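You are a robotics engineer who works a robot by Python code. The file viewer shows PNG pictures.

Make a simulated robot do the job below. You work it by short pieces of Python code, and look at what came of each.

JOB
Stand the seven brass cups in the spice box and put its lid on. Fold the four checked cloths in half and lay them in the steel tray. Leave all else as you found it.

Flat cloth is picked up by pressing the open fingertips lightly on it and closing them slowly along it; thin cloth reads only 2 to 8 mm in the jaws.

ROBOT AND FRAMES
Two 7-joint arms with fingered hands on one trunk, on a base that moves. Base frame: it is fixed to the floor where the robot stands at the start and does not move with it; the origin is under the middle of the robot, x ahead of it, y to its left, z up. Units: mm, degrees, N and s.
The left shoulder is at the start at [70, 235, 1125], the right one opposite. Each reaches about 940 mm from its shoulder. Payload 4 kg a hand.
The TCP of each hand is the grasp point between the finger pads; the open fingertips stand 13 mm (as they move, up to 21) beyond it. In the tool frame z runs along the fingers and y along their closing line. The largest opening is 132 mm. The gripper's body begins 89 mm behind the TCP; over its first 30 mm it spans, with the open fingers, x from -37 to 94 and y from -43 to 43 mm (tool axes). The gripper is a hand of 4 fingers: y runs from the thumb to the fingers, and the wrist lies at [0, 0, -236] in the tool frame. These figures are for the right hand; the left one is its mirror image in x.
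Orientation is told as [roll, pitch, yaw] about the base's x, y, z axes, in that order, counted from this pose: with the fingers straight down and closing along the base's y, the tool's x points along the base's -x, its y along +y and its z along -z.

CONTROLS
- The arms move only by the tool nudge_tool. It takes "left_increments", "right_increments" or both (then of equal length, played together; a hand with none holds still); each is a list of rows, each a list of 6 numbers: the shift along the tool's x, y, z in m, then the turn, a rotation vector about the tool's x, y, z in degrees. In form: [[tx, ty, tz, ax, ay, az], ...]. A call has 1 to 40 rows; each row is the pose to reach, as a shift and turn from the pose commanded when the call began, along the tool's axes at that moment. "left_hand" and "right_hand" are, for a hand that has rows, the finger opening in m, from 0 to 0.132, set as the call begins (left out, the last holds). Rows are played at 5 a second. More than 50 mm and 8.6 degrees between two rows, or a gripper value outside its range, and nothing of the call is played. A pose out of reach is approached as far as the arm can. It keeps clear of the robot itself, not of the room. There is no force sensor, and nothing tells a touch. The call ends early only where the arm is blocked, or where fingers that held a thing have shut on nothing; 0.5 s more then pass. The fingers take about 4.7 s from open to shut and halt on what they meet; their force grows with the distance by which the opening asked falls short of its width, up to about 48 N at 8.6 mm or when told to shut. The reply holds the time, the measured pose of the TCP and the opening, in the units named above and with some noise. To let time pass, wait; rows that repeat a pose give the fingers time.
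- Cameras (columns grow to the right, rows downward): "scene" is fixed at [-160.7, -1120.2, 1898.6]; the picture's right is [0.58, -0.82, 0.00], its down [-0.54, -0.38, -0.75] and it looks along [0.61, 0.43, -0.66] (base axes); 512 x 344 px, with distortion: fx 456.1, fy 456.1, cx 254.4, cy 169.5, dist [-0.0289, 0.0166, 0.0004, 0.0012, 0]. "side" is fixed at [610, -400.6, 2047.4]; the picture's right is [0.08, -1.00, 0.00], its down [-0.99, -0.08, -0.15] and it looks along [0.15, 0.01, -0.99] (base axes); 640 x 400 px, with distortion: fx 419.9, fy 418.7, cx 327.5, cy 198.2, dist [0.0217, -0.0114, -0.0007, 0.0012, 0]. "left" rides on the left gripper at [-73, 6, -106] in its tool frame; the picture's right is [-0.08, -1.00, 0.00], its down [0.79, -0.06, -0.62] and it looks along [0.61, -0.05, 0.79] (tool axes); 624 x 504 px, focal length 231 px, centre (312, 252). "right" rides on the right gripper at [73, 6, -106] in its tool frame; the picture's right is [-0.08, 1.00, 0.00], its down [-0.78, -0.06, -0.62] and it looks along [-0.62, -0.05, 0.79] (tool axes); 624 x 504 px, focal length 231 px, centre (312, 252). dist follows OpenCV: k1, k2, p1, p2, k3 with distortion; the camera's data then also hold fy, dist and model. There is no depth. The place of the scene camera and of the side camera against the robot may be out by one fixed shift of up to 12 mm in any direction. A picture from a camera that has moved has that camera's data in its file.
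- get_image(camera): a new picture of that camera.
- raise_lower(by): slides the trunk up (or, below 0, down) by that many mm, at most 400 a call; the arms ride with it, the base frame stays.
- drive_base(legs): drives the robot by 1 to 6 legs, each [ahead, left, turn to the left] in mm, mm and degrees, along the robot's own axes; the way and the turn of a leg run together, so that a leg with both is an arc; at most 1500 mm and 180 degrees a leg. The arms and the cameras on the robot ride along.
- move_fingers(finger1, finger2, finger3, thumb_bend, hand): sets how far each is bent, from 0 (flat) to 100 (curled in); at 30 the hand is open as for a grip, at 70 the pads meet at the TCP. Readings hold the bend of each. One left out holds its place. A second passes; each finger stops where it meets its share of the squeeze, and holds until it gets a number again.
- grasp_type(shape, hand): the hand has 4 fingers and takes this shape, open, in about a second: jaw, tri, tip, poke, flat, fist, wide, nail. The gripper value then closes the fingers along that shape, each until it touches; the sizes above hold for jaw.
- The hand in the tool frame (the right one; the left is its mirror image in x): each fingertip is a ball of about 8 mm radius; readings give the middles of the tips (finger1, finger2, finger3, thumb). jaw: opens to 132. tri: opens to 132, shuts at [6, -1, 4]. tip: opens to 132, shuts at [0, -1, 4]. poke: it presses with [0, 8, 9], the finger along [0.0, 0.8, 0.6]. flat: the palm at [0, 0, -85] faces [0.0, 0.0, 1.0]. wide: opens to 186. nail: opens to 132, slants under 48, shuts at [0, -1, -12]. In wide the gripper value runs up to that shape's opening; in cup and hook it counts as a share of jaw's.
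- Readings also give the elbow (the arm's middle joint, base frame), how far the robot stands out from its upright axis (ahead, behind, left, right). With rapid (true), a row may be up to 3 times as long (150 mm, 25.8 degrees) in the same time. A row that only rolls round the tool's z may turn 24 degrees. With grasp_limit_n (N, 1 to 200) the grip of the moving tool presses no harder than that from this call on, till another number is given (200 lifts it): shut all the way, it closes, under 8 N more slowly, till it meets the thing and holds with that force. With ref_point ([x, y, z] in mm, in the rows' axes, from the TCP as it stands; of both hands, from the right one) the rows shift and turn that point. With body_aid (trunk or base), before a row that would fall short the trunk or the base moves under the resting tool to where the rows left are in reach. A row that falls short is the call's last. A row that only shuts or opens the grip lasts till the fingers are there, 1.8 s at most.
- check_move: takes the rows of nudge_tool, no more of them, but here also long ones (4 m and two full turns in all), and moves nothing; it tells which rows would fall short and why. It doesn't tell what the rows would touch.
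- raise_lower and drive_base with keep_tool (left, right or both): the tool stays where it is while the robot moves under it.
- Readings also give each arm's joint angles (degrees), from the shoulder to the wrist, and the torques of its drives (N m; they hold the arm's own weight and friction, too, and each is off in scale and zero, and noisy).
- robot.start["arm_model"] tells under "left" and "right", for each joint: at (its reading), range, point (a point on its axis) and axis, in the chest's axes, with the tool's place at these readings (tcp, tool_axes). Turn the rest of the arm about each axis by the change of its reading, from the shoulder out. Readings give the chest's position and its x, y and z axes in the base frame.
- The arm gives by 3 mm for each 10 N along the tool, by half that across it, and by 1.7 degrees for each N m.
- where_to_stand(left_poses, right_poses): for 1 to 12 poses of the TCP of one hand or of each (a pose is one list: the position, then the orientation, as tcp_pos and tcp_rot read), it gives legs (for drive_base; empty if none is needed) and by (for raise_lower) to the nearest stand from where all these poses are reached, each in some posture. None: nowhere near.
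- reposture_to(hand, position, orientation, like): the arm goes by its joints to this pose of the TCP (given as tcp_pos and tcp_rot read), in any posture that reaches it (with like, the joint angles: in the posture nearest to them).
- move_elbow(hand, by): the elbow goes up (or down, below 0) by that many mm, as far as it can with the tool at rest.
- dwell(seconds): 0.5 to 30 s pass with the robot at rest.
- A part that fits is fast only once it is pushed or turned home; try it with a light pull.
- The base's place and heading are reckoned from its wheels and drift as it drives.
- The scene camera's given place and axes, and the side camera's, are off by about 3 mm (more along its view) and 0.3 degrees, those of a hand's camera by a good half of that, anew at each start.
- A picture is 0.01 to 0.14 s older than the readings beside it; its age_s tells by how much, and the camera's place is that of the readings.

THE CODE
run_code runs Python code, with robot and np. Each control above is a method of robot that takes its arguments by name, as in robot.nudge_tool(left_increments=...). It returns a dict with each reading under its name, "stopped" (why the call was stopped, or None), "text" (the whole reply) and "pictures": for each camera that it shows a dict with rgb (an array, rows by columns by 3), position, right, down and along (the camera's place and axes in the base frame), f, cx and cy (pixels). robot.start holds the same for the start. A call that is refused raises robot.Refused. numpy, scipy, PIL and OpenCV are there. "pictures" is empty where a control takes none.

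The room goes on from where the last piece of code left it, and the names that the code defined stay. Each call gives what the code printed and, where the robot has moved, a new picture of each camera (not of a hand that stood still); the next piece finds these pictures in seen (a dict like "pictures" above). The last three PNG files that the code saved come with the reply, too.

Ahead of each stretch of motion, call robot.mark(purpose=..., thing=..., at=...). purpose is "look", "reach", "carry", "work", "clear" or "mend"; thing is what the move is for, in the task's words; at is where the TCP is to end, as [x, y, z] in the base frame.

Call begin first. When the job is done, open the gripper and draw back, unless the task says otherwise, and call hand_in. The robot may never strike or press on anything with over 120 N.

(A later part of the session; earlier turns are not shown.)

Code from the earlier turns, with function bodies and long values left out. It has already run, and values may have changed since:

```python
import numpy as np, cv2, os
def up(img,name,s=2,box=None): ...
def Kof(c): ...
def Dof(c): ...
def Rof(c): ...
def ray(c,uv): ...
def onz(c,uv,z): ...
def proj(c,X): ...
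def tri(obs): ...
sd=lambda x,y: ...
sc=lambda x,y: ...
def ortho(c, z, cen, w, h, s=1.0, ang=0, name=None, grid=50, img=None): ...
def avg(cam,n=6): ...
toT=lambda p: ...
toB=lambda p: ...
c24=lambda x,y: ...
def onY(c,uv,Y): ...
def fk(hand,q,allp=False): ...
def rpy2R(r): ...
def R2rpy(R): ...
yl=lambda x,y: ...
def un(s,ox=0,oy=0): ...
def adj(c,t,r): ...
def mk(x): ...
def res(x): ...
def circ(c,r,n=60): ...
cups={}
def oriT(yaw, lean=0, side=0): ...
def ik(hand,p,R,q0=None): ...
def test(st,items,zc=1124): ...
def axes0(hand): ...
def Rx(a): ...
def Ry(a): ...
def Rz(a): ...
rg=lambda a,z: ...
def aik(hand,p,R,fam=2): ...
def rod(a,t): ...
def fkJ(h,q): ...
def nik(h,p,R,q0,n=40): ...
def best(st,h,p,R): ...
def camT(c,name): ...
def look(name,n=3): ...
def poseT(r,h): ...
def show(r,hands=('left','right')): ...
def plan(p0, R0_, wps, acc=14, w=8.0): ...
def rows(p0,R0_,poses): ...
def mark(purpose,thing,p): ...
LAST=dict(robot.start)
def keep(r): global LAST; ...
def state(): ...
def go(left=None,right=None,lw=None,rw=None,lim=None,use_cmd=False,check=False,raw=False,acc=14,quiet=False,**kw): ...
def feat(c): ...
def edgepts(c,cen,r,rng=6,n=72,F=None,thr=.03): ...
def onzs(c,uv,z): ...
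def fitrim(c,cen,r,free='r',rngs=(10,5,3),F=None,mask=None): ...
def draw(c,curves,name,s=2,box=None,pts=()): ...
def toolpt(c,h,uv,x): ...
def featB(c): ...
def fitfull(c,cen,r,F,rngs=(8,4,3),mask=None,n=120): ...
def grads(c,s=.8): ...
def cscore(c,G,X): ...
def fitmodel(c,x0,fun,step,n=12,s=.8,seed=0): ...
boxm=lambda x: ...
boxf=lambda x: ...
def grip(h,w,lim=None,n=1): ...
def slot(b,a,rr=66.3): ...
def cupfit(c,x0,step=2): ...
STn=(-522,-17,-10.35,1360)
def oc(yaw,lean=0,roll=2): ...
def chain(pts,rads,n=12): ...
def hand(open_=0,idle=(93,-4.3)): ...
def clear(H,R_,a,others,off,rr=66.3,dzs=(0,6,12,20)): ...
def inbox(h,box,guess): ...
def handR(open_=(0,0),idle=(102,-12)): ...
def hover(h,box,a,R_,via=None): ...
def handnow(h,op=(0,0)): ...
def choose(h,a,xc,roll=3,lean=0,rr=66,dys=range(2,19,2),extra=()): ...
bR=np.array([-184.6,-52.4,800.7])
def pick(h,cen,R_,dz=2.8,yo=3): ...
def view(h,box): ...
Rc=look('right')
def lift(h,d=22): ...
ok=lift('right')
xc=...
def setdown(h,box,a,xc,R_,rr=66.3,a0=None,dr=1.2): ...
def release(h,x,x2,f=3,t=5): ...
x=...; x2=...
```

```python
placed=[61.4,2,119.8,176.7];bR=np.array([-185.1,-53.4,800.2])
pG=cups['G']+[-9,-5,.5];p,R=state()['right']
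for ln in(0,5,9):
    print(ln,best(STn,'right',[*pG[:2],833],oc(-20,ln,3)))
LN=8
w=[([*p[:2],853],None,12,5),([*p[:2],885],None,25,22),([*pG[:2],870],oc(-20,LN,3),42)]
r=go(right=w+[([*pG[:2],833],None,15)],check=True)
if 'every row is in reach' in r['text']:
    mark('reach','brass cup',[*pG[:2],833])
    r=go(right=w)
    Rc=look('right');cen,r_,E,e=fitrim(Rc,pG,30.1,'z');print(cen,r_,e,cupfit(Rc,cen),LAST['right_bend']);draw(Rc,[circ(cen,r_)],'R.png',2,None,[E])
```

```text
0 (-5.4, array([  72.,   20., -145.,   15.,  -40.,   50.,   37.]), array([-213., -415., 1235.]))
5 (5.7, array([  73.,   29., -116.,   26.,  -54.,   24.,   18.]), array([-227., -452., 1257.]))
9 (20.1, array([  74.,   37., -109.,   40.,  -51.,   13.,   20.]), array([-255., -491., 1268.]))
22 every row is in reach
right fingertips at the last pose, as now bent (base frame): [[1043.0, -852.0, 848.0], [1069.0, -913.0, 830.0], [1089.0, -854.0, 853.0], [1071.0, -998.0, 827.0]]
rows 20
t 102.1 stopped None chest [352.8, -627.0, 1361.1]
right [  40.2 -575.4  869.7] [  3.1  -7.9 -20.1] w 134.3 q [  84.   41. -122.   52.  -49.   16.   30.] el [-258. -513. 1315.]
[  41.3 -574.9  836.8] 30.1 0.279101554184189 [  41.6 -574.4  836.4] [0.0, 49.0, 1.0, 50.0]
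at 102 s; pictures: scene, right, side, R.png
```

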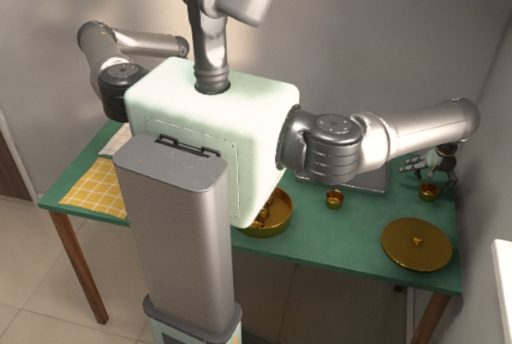

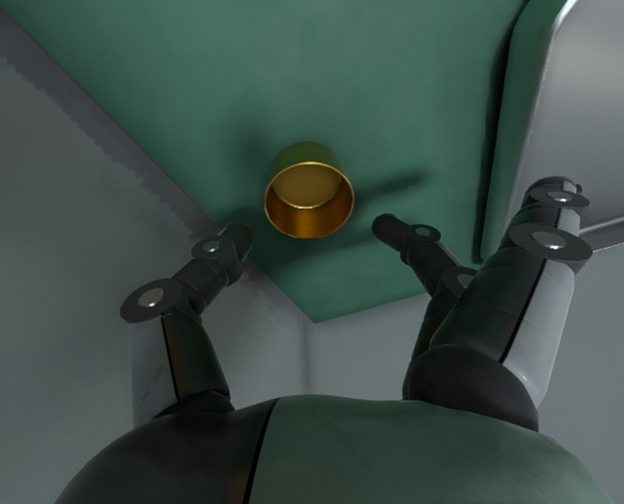

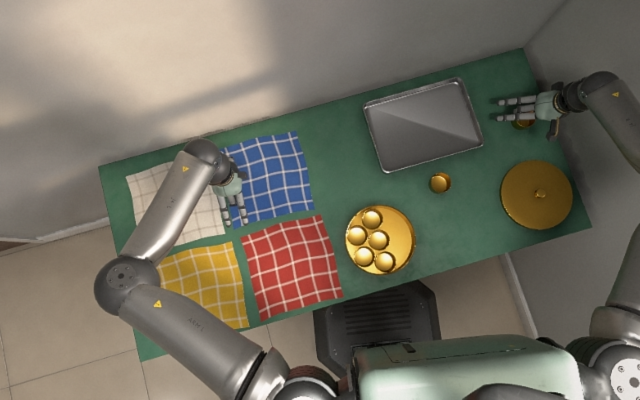

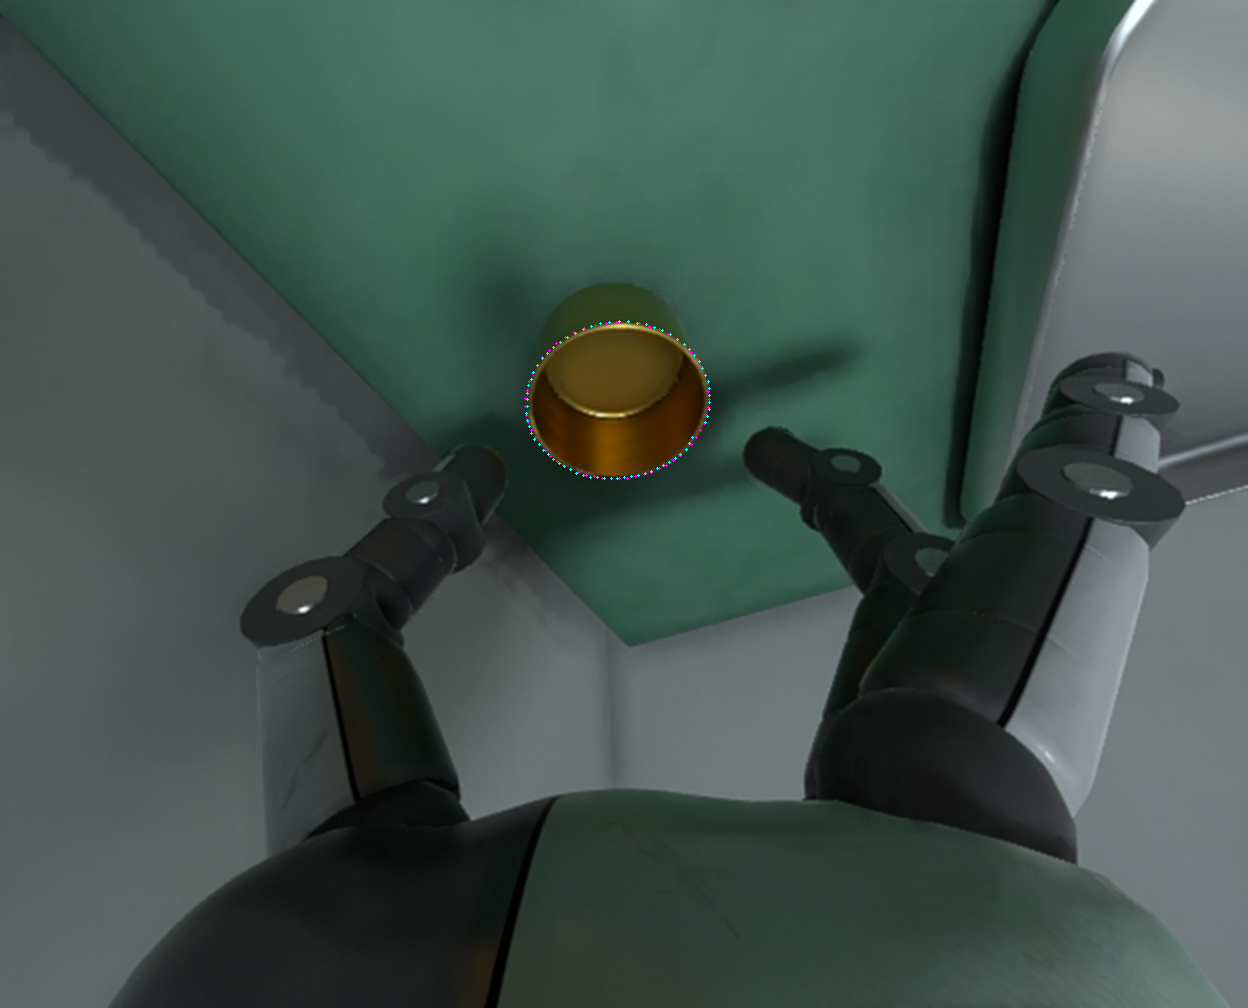

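```python
def pick(h,cen,R_,dz=2.8,yo=1):
    t=np.array([cen[0],cen[1],cen[2]-dz])-R_@[0,0,4]*[1,1,0]+R_@[0,yo,0]*[1,1,0]
    r=go(**{h:[(t,R_,16)],h[0]+'w':72},lim=8)
    c=look(h);cen2,r_,E,e=fitrim(c,cen,30.1,'z');p,R=state()[h];o=R.T@(cen2-p);print(cen2,'in tool',o,LAST[h+'_fingertips'])
    if abs(o[0])>3 or abs(o[1]+yo)>4 or not -5.5<o[2]<-1.5: print('off');return False
    keep(robot.move_fingers(finger1=0,finger2=62,finger3=0,thumb_bend=54,hand=h));T=np.array(LAST[h+'_fingertips']);print(LAST['time_s'],LAST[h+'_bend'],T.tolist(),'gap',round(T[1,1]-T[3,1]-16,1))
    return T[1,1]-T[3,1]-16<57.5
print(best(STn,'right',[*slot(bR,235),895],oc(62,LN,3)))
ok=pick('right',[41.3,-574.7,836.5],oc(-20,LN,3));print(ok)
Rc=look('right');up(Rc['rgb'],'R.png',6,(190,150,450,310))
```

```text
(19.7, array([  85.,   20., -119.,  124.,  -57.,  -21.,   25.]), array([-188., -411., 1318.]))
rows 4
t 103.2 stopped None chest [352.9, -626.9, 1361.1]
right [  40.9 -574.2  833. ] [  3.2  -7.8 -20.1] w 71.3 q [  78.   37. -122.   45.  -46.   18.   29.] el [-249. -496. 1287.]
[  42.  -575.   832.8] in tool [-1.2 -0.4  0.3] [[22.7, 103.1, -13.1], [0.2, 43.7, 5.3], [-22.5, 100.9, -11.0], [0.1, -44.5, 3.7]]
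off
False
at 103 s; pictures: scene, right, side, R.png
```

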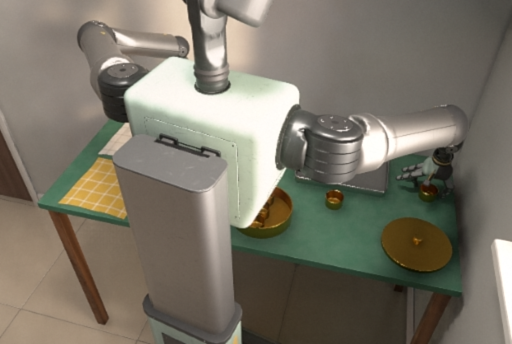

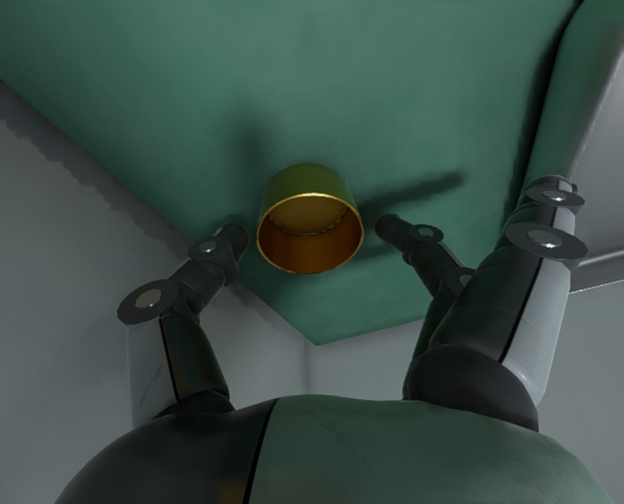

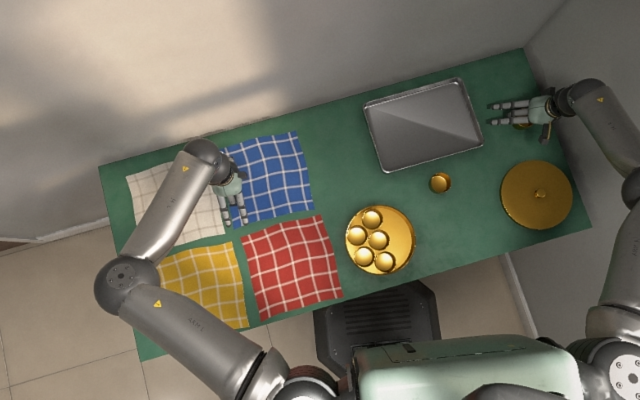

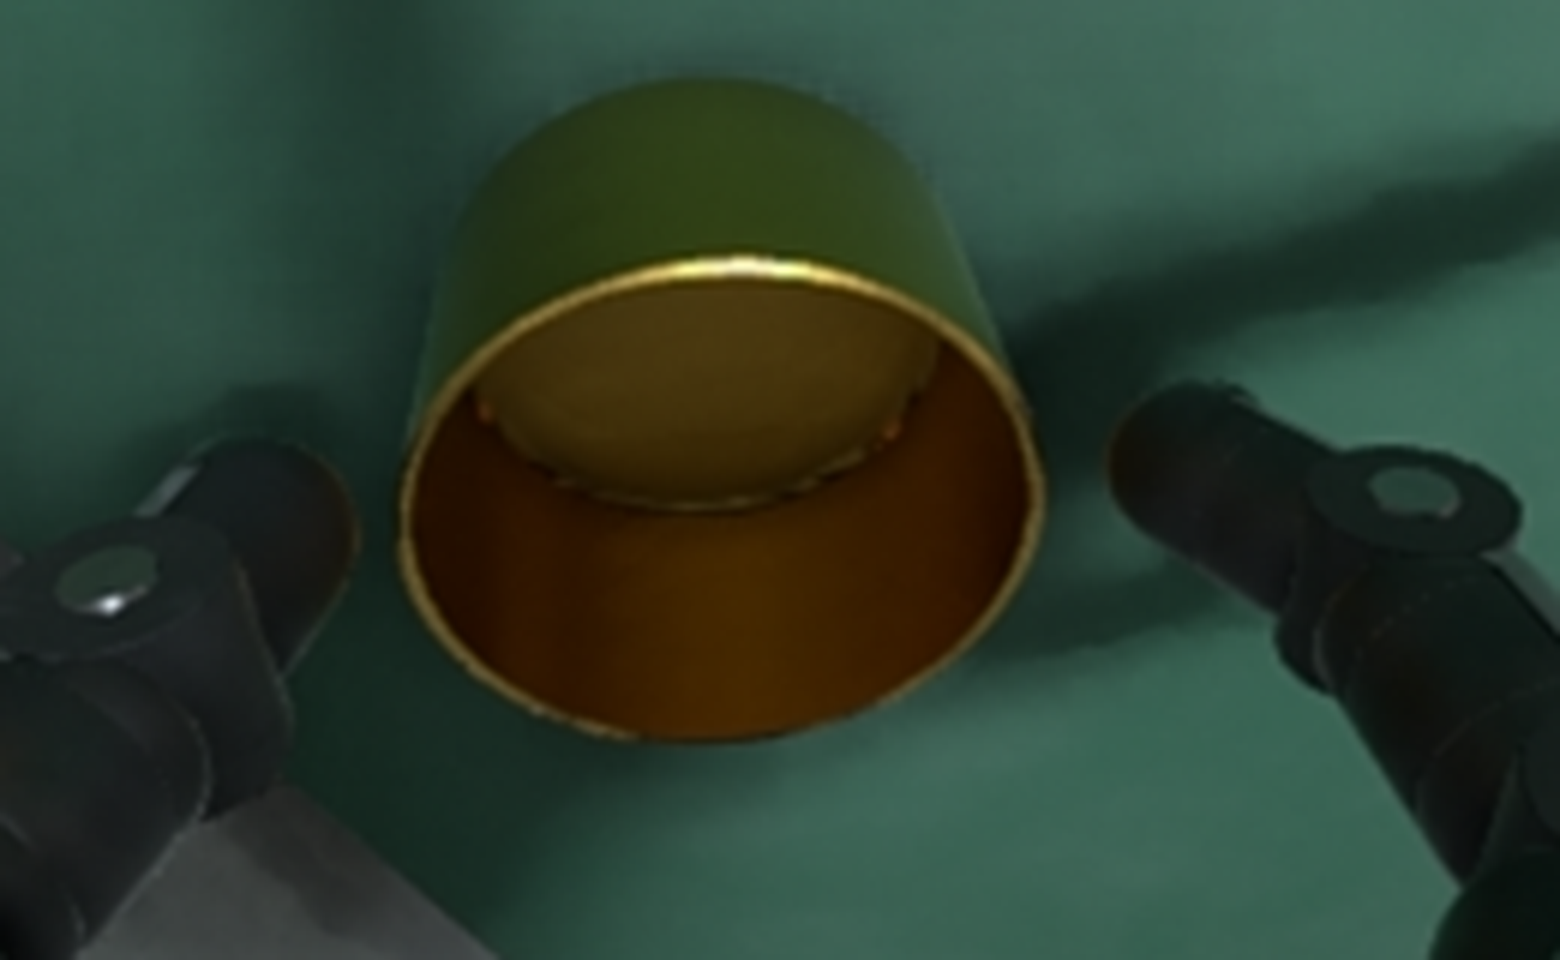

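```python
p,R=state()['right'];xc=cupfit(Rc,[41.3,-574.7,835],2.5);o=R.T@(xc-p);print(xc,o)
if o[2]>-1.8: r=go(right=[(p+[0,0,-2.6-o[2]],oc(-20,LN,3),8)])
def pinch(h):
    keep(robot.move_fingers(finger1=0,finger2=62,finger3=0,thumb_bend=54,hand=h));T=np.array(LAST[h+'_fingertips']);print(LAST['time_s'],LAST[h+'_bend'],T.tolist(),'gap',round(T[1,1]-T[3,1]-16,1))
pinch('right')
Rc=look('right');up(Rc['rgb'],'R.png',6,(190,150,450,310))
```

```text
[  42.1 -574.8  833.6] [-1.3 -0.1 -0.4]
rows 1
t 103.7 stopped None chest [352.7, -627.0, 1361.1]
right [  41.2 -573.5  831.3] [  3.1  -8.4 -20.1] w 71.3 q [  78.   38. -121.   46.  -45.   17.   30.] el [-251. -499. 1287.]
105.0 [0.0, 53.0, 1.0, 54.0] [[22.9, 104.7, -12.4], [0.0, 36.4, 6.0], [-22.5, 100.9, -11.0], [-0.3, -37.5, 4.3]] gap 57.9
at 105 s; pictures: scene, right, side, R.png
```

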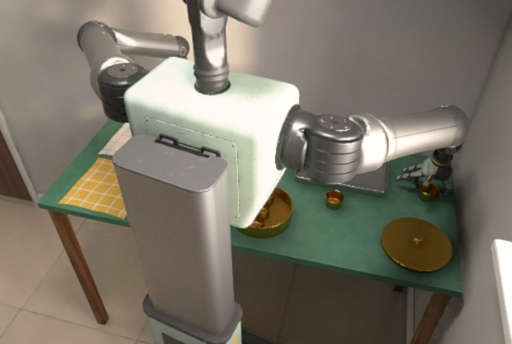

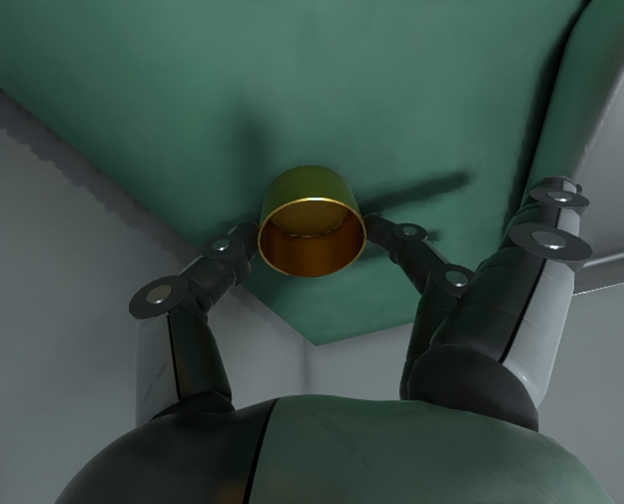

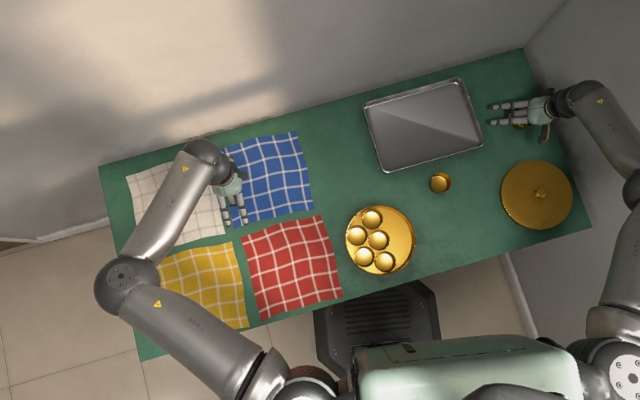

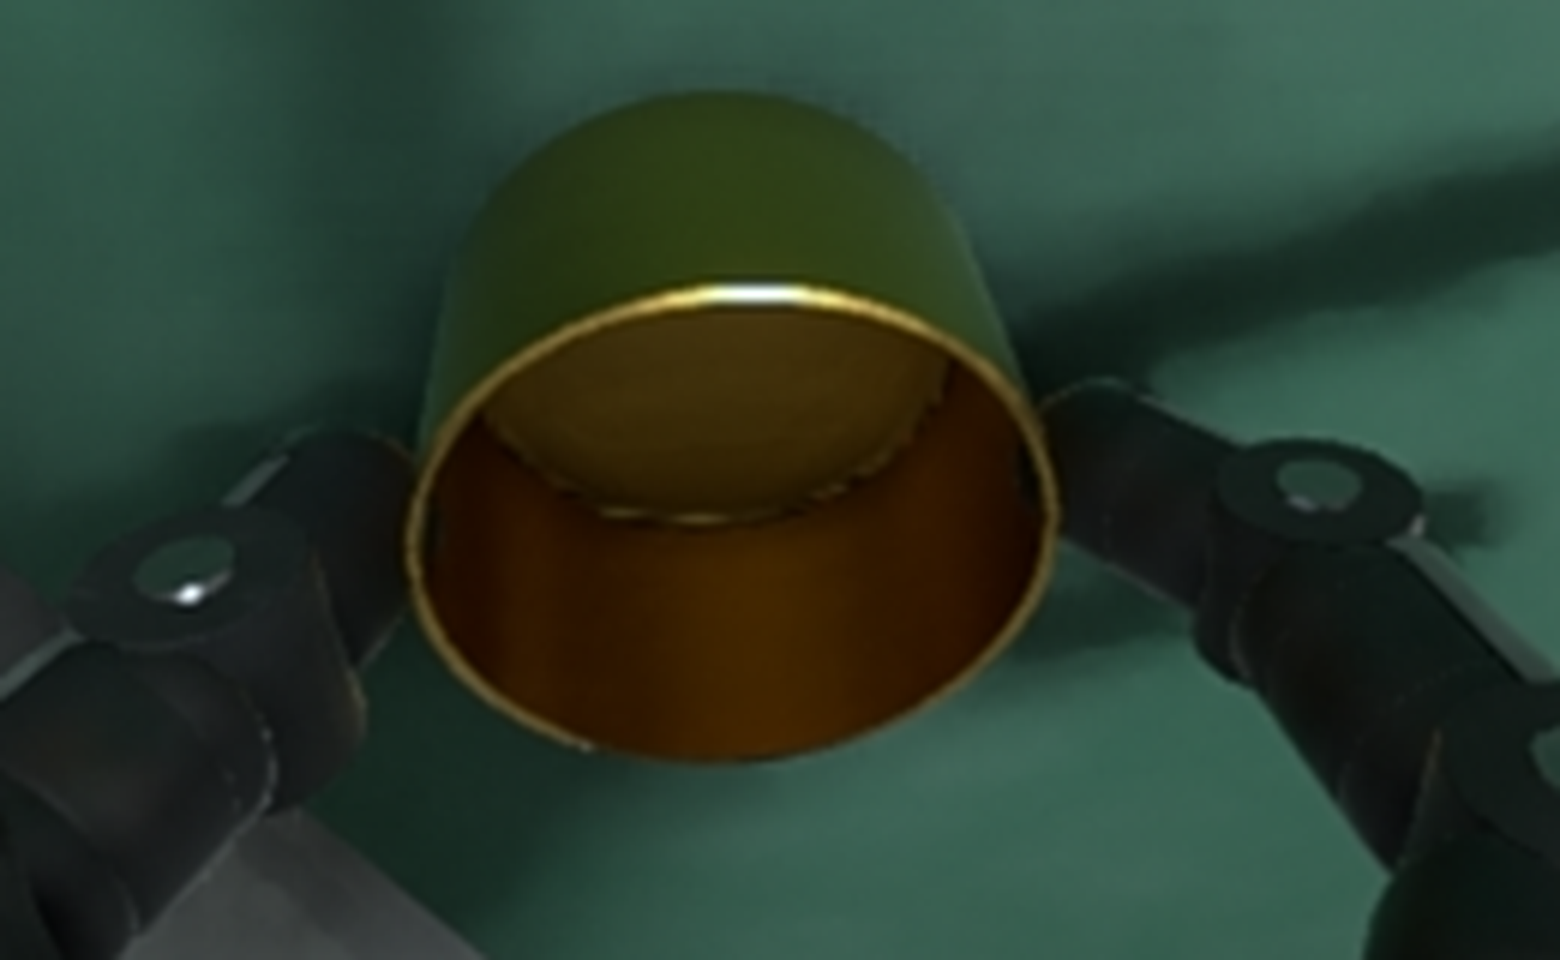

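```python
mark('carry','brass cup',[*slot(bR,234,66),837])
ok=lift('right');print(ok)
if ok:
    x,xc=hover('right',bR,235.5,oc(233.5-180+8,LN,3));print(choose('right',234,xc,lean=LN,dys=(4,6,8,10,12)))
```

```text
before [-1.8  0.9 -3.4] after [-1.8  2.5 -3.3] [-3.2  1.4 -1.3] 62 0.32 [0.0, 53.0, 1.0, 54.0] gap 56.5
True
rows 19
t 110.8 stopped None chest [351.8, -625.5, 1361.6]
right [-222.9 -108.1  887.2] [ 3.2 -7.7 61.4] w 127.4 q [  85.   20. -120.  124.  -56.  -23.   26.] el [-183. -409. 1314.]
[0.0, 53.0, 1.0, 54.0] [[22.6, 104.1, -14.2], [0.0, 36.4, 6.0], [-22.5, 100.9, -11.0], [-0.6, -36.1, 3.4]]
box [-184.7  -52.6  800.1] 2.2028281051616734
cup [-222.7 -105.4  891.9] [-3.1  1.4 -4.3]
4 {'f2': (2.4, 0.8), 'th': (7.1, 37.0), 'i+': (25.1, 37.8), 'i-': (7.1, 15.5)}
6 {'f2': (1.2, 2.2), 'th': (8.3, 35.9), 'i+': (26.3, 39.8), 'i-': (8.6, 16.8)}
8 {'f2': (0.0, 3.6), 'th': (9.5, 34.7), 'i+': (27.4, 41.8), 'i-': (10.1, 18.2)}
10 {'f2': (-1.1, 5.0), 'th': (10.8, 33.5), 'i+': (28.6, 43.9), 'i-': (11.5, 19.6)}
12 {'f2': (-2.2, 6.5), 'th': (12.2, 32.3), 'i+': (29.7, 45.9), 'i-': (12.9, 21.2)}
(1.2, 6)
at 111 s; pictures: scene, right, side, L.png
```

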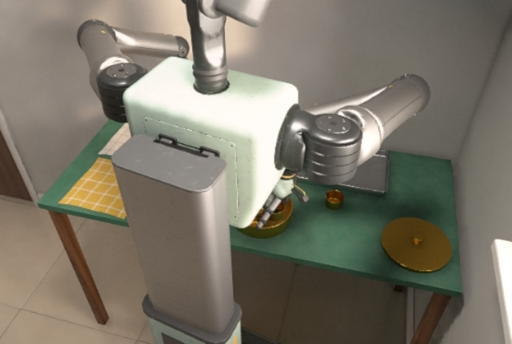

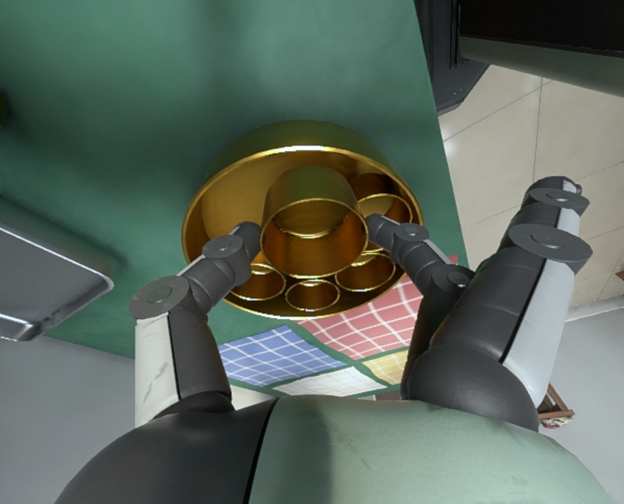

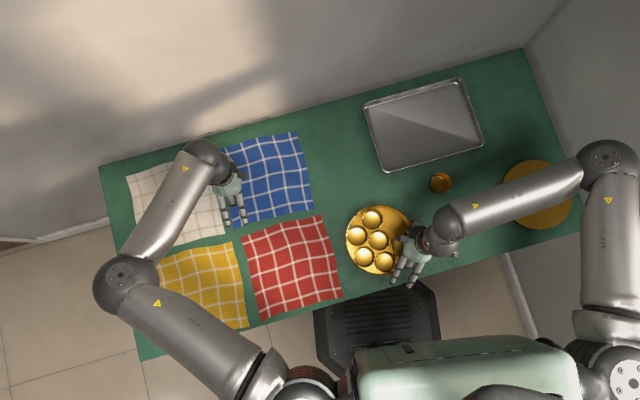

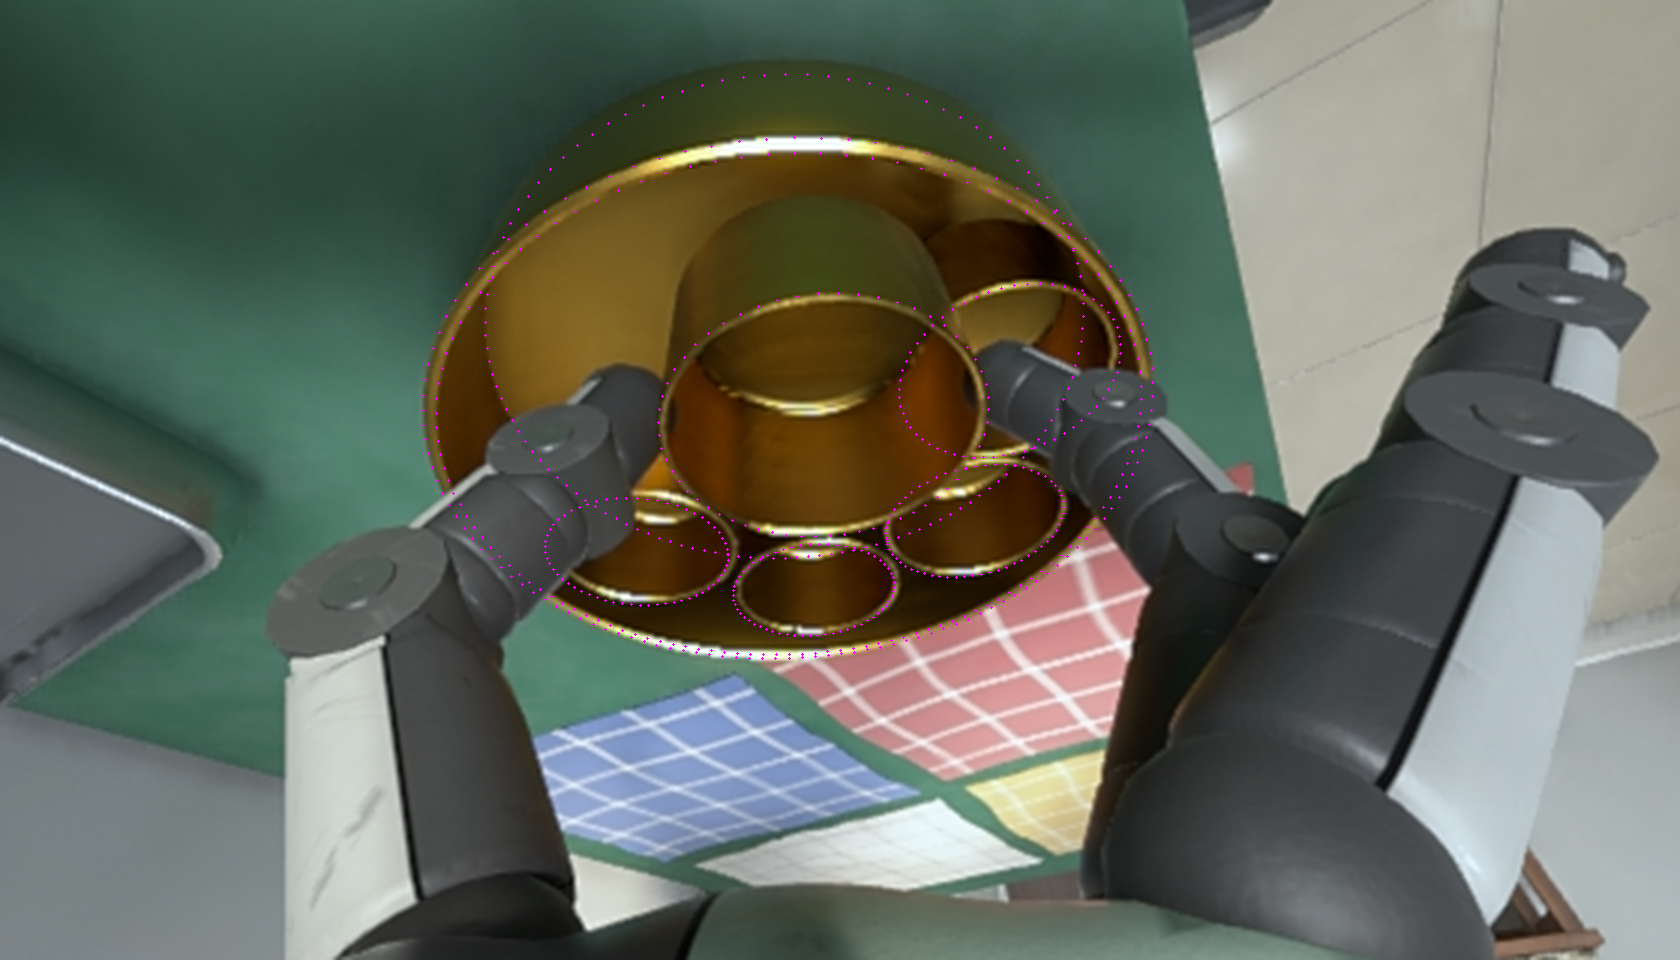

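```python
p,R=state()['right'];xc=p+R@[-2.3,1.7,-3.3]
x,x2=setdown('right',x,233.8,xc,oc(233.8-180+5.5,LN,3),rr=65.6,a0=235.8,dr=.8)
if (x2-x)[2]<41.8: x,x2=release('right',x,x2,f=2.5)
```

```text
rows 6
t 112.4 stopped None chest [351.9, -625.5, 1360.6]
right [-222.8 -107.2  837. ] [ 2.7 -8.2 59.5] w 127.4 q [  79.   19. -124.  118.  -51.  -27.   21.] el [-188. -404. 1278.]
target [-223.1 -107.9] 836.6033460405285 [12.89, -0.65, 5.58, 2.9, 0.25, -0.02, -0.03] [[22.6, 104.1, -14.2], [0.0, 36.4, 6.0], [-22.5, 100.9, -11.0], [-0.6, -36.1, 3.4]]
box [-184.9  -52.3  801.8] cup [-221.9 -104.1  840.9] in tool [-3.7  1.  -3.4] r 63.6 a -125.6 dz 39.1
[0.0, 50.0, 1.0, 49.0] [[22.6, 104.1, -14.2], [-0.4, 40.6, 5.5], [-22.5, 100.9, -11.0], [-0.2, -44.3, 3.3]]
box [-184.6  -52.3  801.1] cup [-221.5 -104.9  840.6] in tool [-2.9  0.4 -2.8] r 64.3 a -125.1 dz 39.4
at 113 s; pictures: scene, right, side, L.png
```

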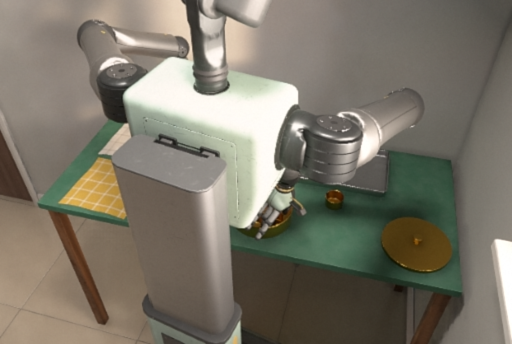

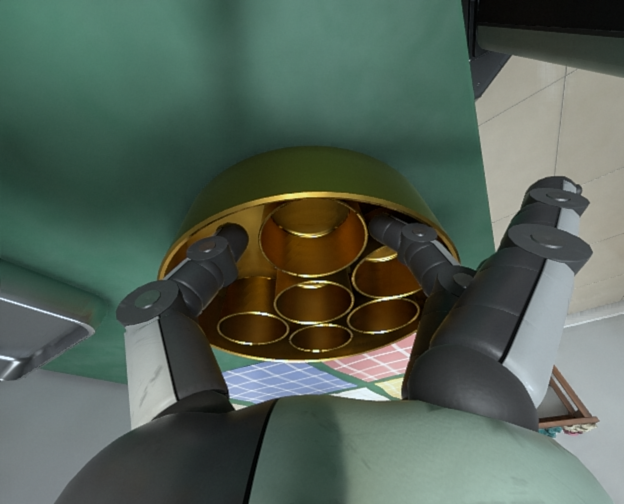

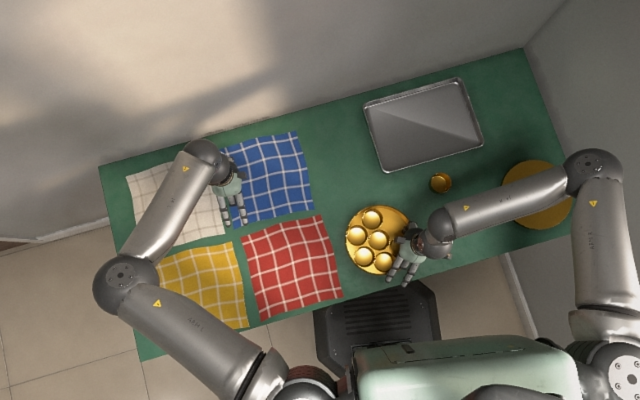

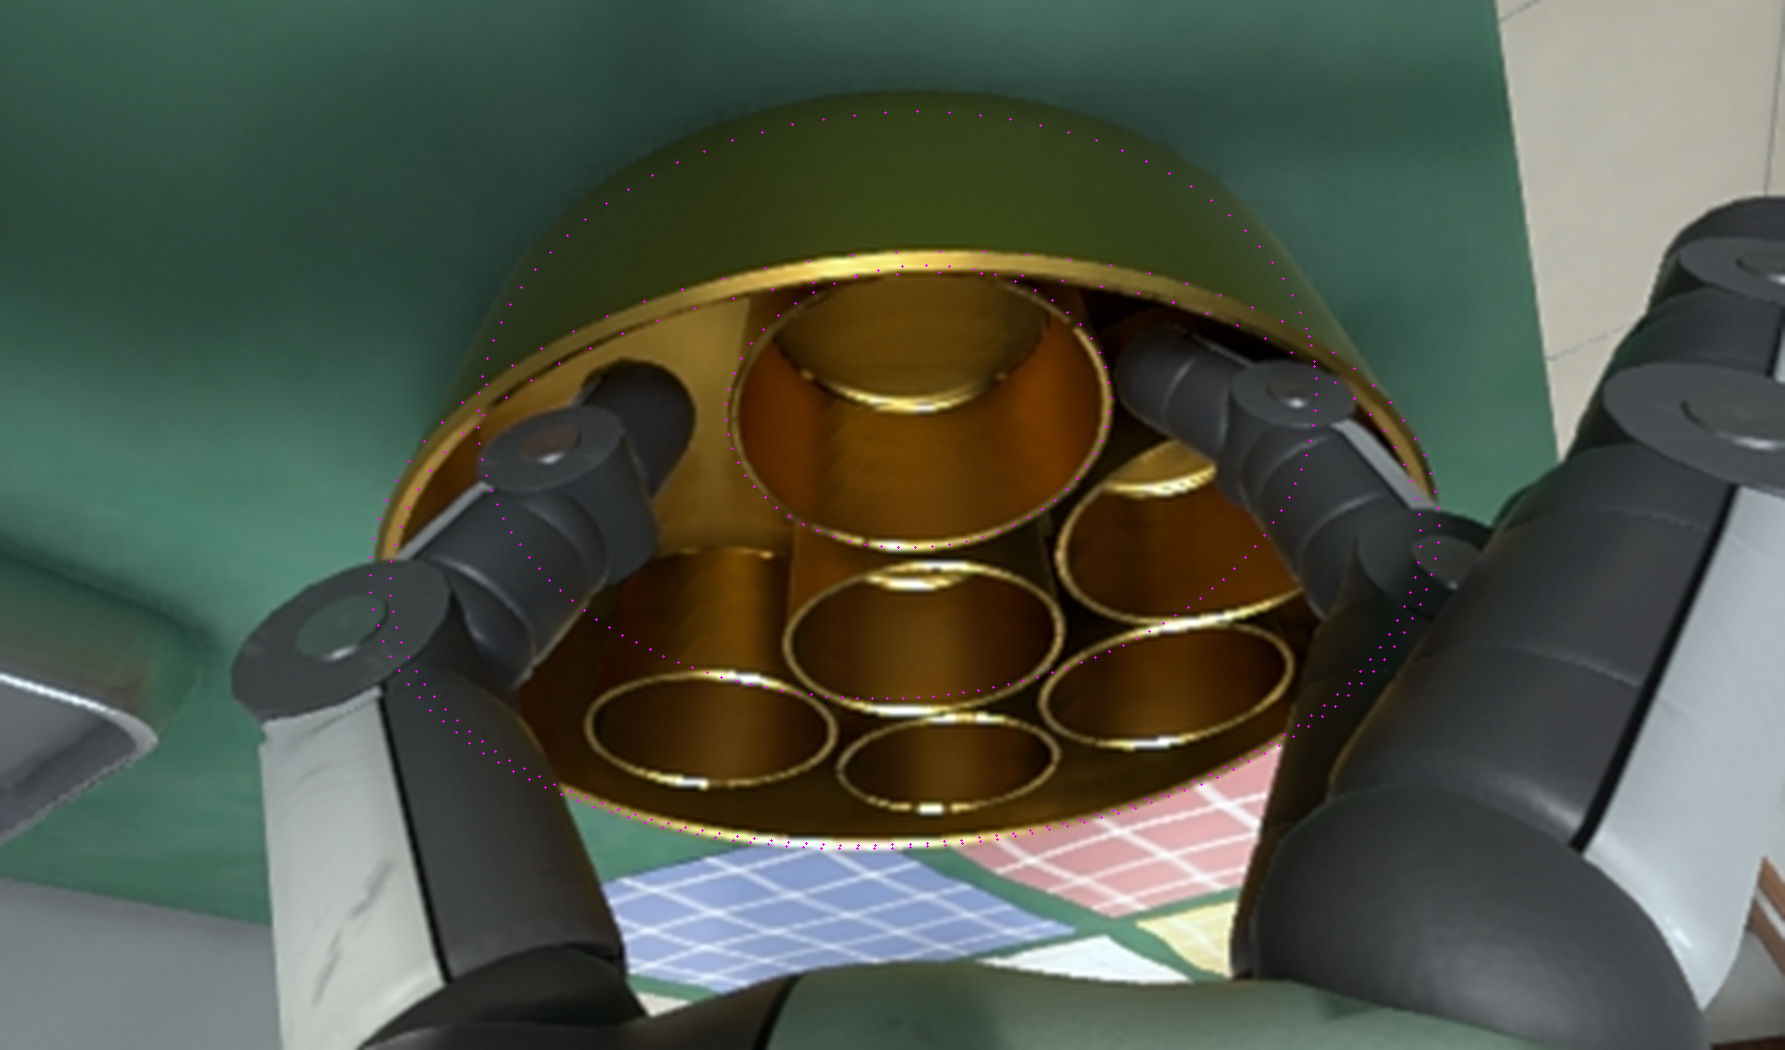

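```python
placed=[61.4,2,119.8,176.7,234.9];bR=np.array([-184.7,-52.4,800.6])
pD=cups['D']+[-9,-5.3,.5];p,R=state()['right']
mark('reach','brass cup',[*pD[:2],833])
r=go(right=[([*p[:2],853],None,12,5),([*p[:2],885],None,25,22),([*pD[:2],870],oc(98,0,2),42)])
Rc=look('right');cen,r_,E,e=fitrim(Rc,pD,30.1,'z');print(cen,r_,e,cupfit(Rc,cen),LAST['right_bend']);draw(Rc,[circ(cen,r_)],'R.png',2,None,[E])
for a in(295,296,297,298):
  for dy in(1,3,5): print(a,dy,clear(handR((3,-1.5)),oc(a-180+dy,0,2),a,[slot([0,0],234.9,64.5),slot([0,0],2,65),(0,0)],np.array([0,1.5,-2.5]),66.5))
```

```text
rows 11
t 116.0 stopped None chest [352.3, -625.8, 1359.3]
right [ -77.2 -273.8  869.1] [ 2.  -0.2 97.9] w 136.6 q [  90.   29. -124.   98.  -58.   -3.  -41.] el [-210. -461. 1342.]
[ -74.1 -274.1  834.7] 30.1 0.22965955556738749 [ -74.3 -274.4  837.1] [0.0, 50.0, 1.0, 49.0]
295 1 {'f2': (7.4, -0.3), 'th': (9.7, 6.0), 'i+': (23.0, 35.9), 'i-': (3.1, 12.8)}
295 3 {'f2': (6.2, 1.0), 'th': (11.0, 4.7), 'i+': (24.3, 37.9), 'i-': (4.6, 14.1)}
295 5 {'f2': (4.9, 2.4), 'th': (12.3, 3.5), 'i+': (25.5, 39.9), 'i-': (6.1, 15.4)}
296 1 {'f2': (7.4, 0.8), 'th': (9.7, 4.9), 'i+': (23.0, 36.4), 'i-': (3.1, 12.7)}
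296 3 {'f2': (6.2, 2.1), 'th': (11.0, 3.6), 'i+': (24.3, 38.5), 'i-': (4.6, 14.0)}
296 5 {'f2': (4.9, 3.4), 'th': (12.3, 2.4), 'i+': (25.5, 40.5), 'i-': (6.1, 15.4)}
297 1 {'f2': (7.4, 1.9), 'th': (9.7, 3.8), 'i+': (23.0, 37.0), 'i-': (3.1, 12.5)}
297 3 {'f2': (6.2, 3.2), 'th': (11.0, 2.5), 'i+': (24.3, 39.0), 'i-': (4.6, 13.9)}
297 5 {'f2': (4.9, 4.5), 'th': (12.3, 1.3), 'i+': (25.5, 41.1), 'i-': (6.1, 15.4)}
298 1 {'f2': (7.4, 2.9), 'th': (9.7, 2.7), 'i+': (23.0, 37.5), 'i-': (3.1, 12.4)}
298 3 {'f2': (6.2, 4.3), 'th': (11.0, 1.5), 'i+': (24.3, 39.6), 'i-': (4.6, 13.9)}
298 5 {'f2': (4.9, 5.6), 'th': (12.3, 0.3), 'i+': (25.5, 41.7), 'i-': (6.1, 15.4)}
at 116 s; pictures: scene, right, side, R.png
```

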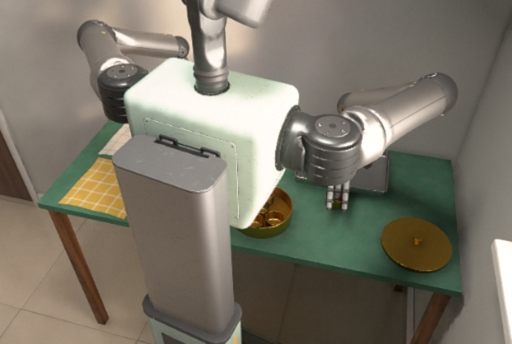

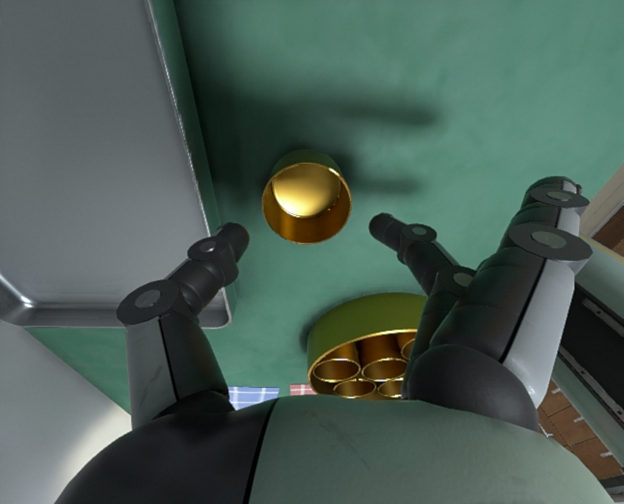

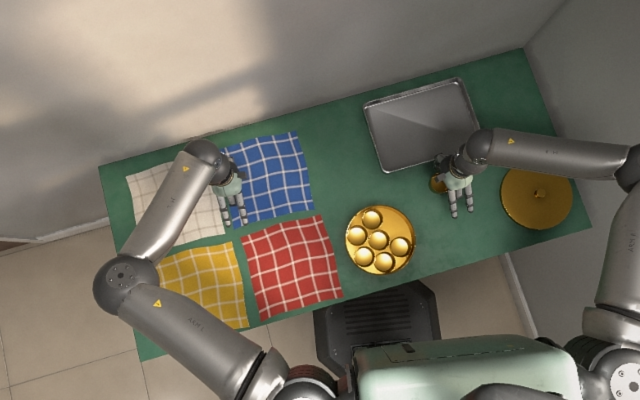

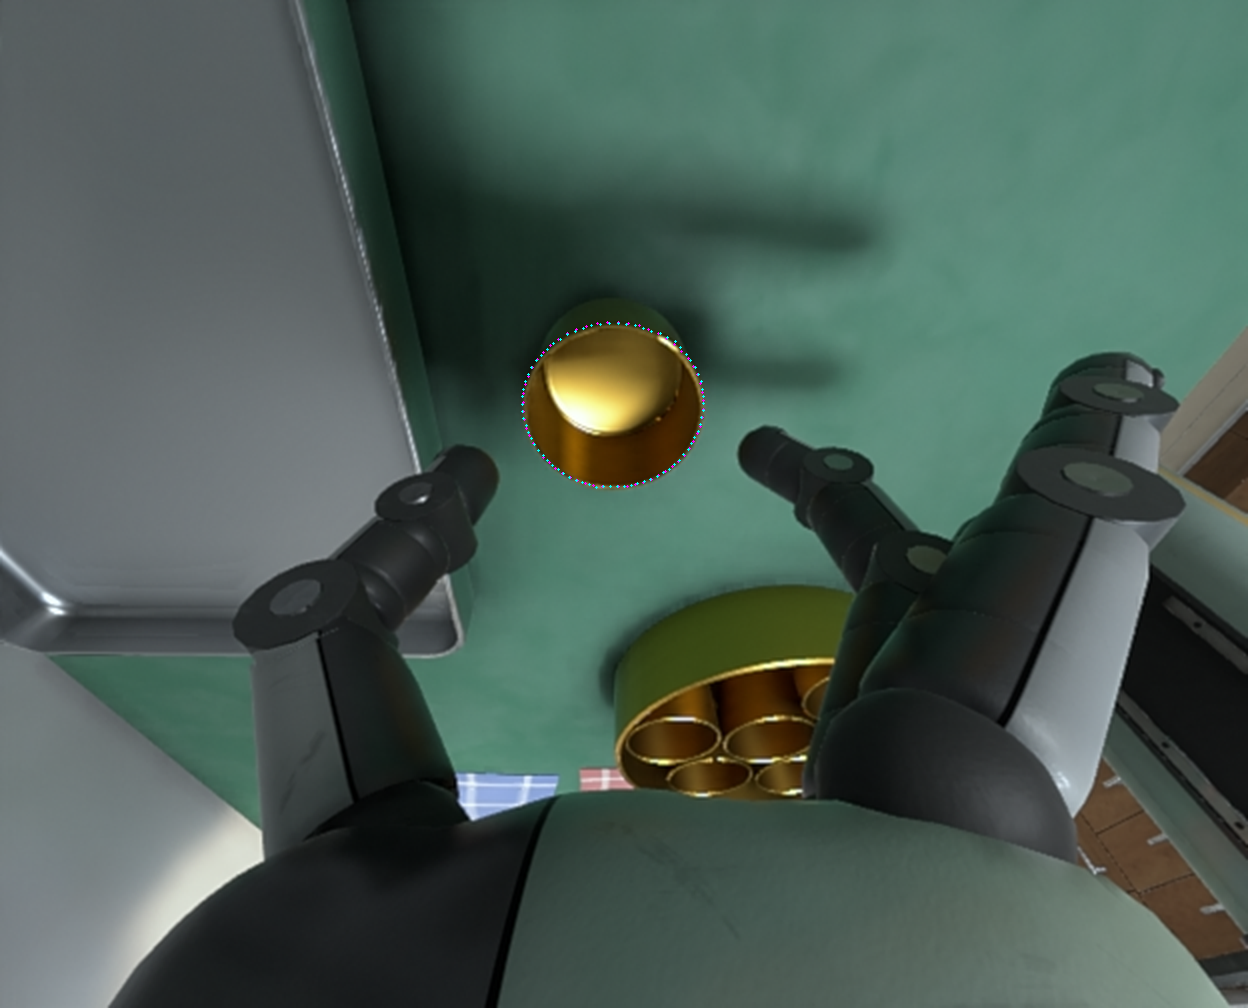

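```python
R_=oc(98,0,2);cen=np.array([-74.2,-274.3,836])
t=cen-[0,0,2.8]-R_@[0,0,4]*[1,1,0]+R_@[0,.5,0]*[1,1,0]
r=go(right=[(t,R_,16)],rw=72,lim=8)
Rc=look('right');p,R=state()['right'];xc=cupfit(Rc,cen,2.5);o=R.T@(xc-p);print(xc,o)
if abs(o[0])<3 and abs(o[1])<3.5 and -5<o[2]<-1.5:
    pinch('right')
    mark('carry','brass cup',[*slot(bR,297,66),837])
    ok=lift('right');print(ok)
    if ok:
        x,xc=hover('right',bR,296.8,oc(120,0,2));print(choose('right',296.8,xc,roll=2,rr=66.3,dys=(1,2,3,4,5)))
```

```text
rows 4
t 117.3 stopped None chest [352.4, -625.8, 1359.3]
right [ -75.4 -274.4  832.5] [ 2.1 -0.2 97.9] w 72.3 q [  86.   28. -125.   93.  -55.   -4.  -43.] el [-207. -452. 1317.]
[ -74.3 -274.   835.8] [-0.3 -1.  -3.3]
118.5 [0.0, 53.0, 1.0, 54.0] [[22.9, 103.3, -13.6], [0.0, 36.4, 6.1], [-22.5, 100.9, -11.0], [0.4, -35.8, 3.8]] gap 56.2
before [-0.3 -0.5 -3.4] after [-1.3  0.9 -1.4] [-1.1  0.9 -0.7] 67 0.18 [0.0, 52.0, 1.0, 56.0] gap 53.9
False
at 120 s; pictures: scene, right, side
```

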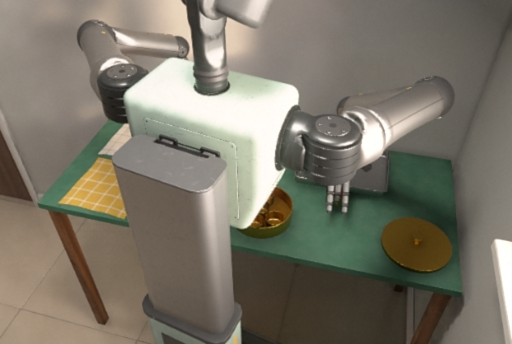

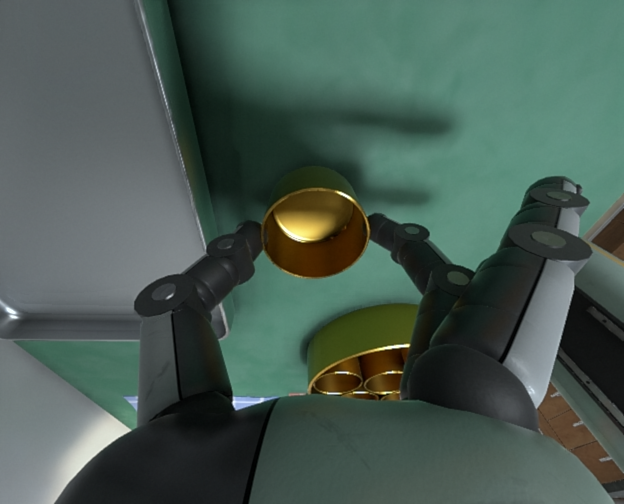

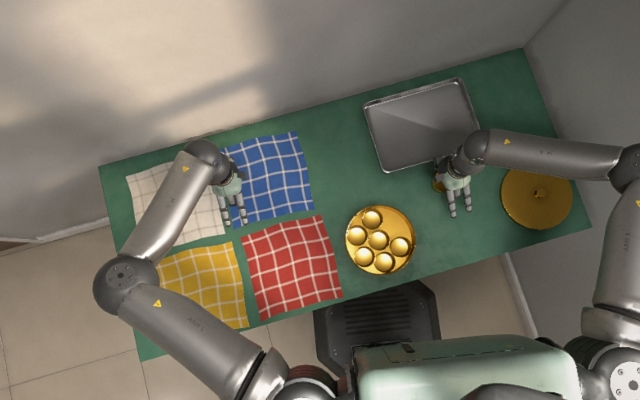

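```python
x,xc=hover('right',bR,296.8,oc(120,0,2));print(choose('right',296.8,xc,roll=2,rr=66.3,dys=(1,2,3,4,5)))
Rc=look('right')
for a_ in(234.9,2): q=cupfit(Rc,[*slot(x,a_,65),x[2]+40],2);d=q-x;print(round(np.hypot(*d[:2]),1),round(np.degrees(np.arctan2(d[1],d[0]))%360,1),round(d[2],1))
```

```text
rows 9
t 121.8 stopped None chest [352.5, -625.6, 1360.6]
right [-155.6 -109.2  886. ] [  2.2   0.1 119.9] w 126.4 q [  88.   10. -119.  108.  -64.   -9.  -33.] el [-159. -352. 1335.]
[0.0, 52.0, 1.0, 56.0] [[22.9, 103.3, -13.6], [0.3, 35.7, 6.0], [-22.5, 100.9, -11.0], [0.1, -34.2, 4.4]]
box [-185.4  -52.2  797.5] 2.305315015123509
cup [-156.3 -108.8  888.3] [-0.6  0.4 -2.3]
1 {'f2': (7.0, 1.9), 'th': (10.7, 5.7), 'i+': (23.0, 35.8), 'i-': (2.7, 11.1)}
2 {'f2': (6.4, 2.6), 'th': (11.3, 5.1), 'i+': (23.7, 36.9), 'i-': (3.5, 11.8)}
3 {'f2': (5.8, 3.3), 'th': (11.9, 4.5), 'i+': (24.3, 37.9), 'i-': (4.2, 12.5)}
4 {'f2': (5.2, 3.9), 'th': (12.5, 4.0), 'i+': (24.9, 39.0), 'i-': (5.0, 13.2)}
5 {'f2': (4.5, 4.6), 'th': (13.1, 3.4), 'i+': (25.5, 40.0), 'i-': (5.8, 13.9)}
(3.9, 4)
62.6 237.2 43.5
63.8 1.8 42.8
at 122 s; pictures: scene, right, side, L.png
```

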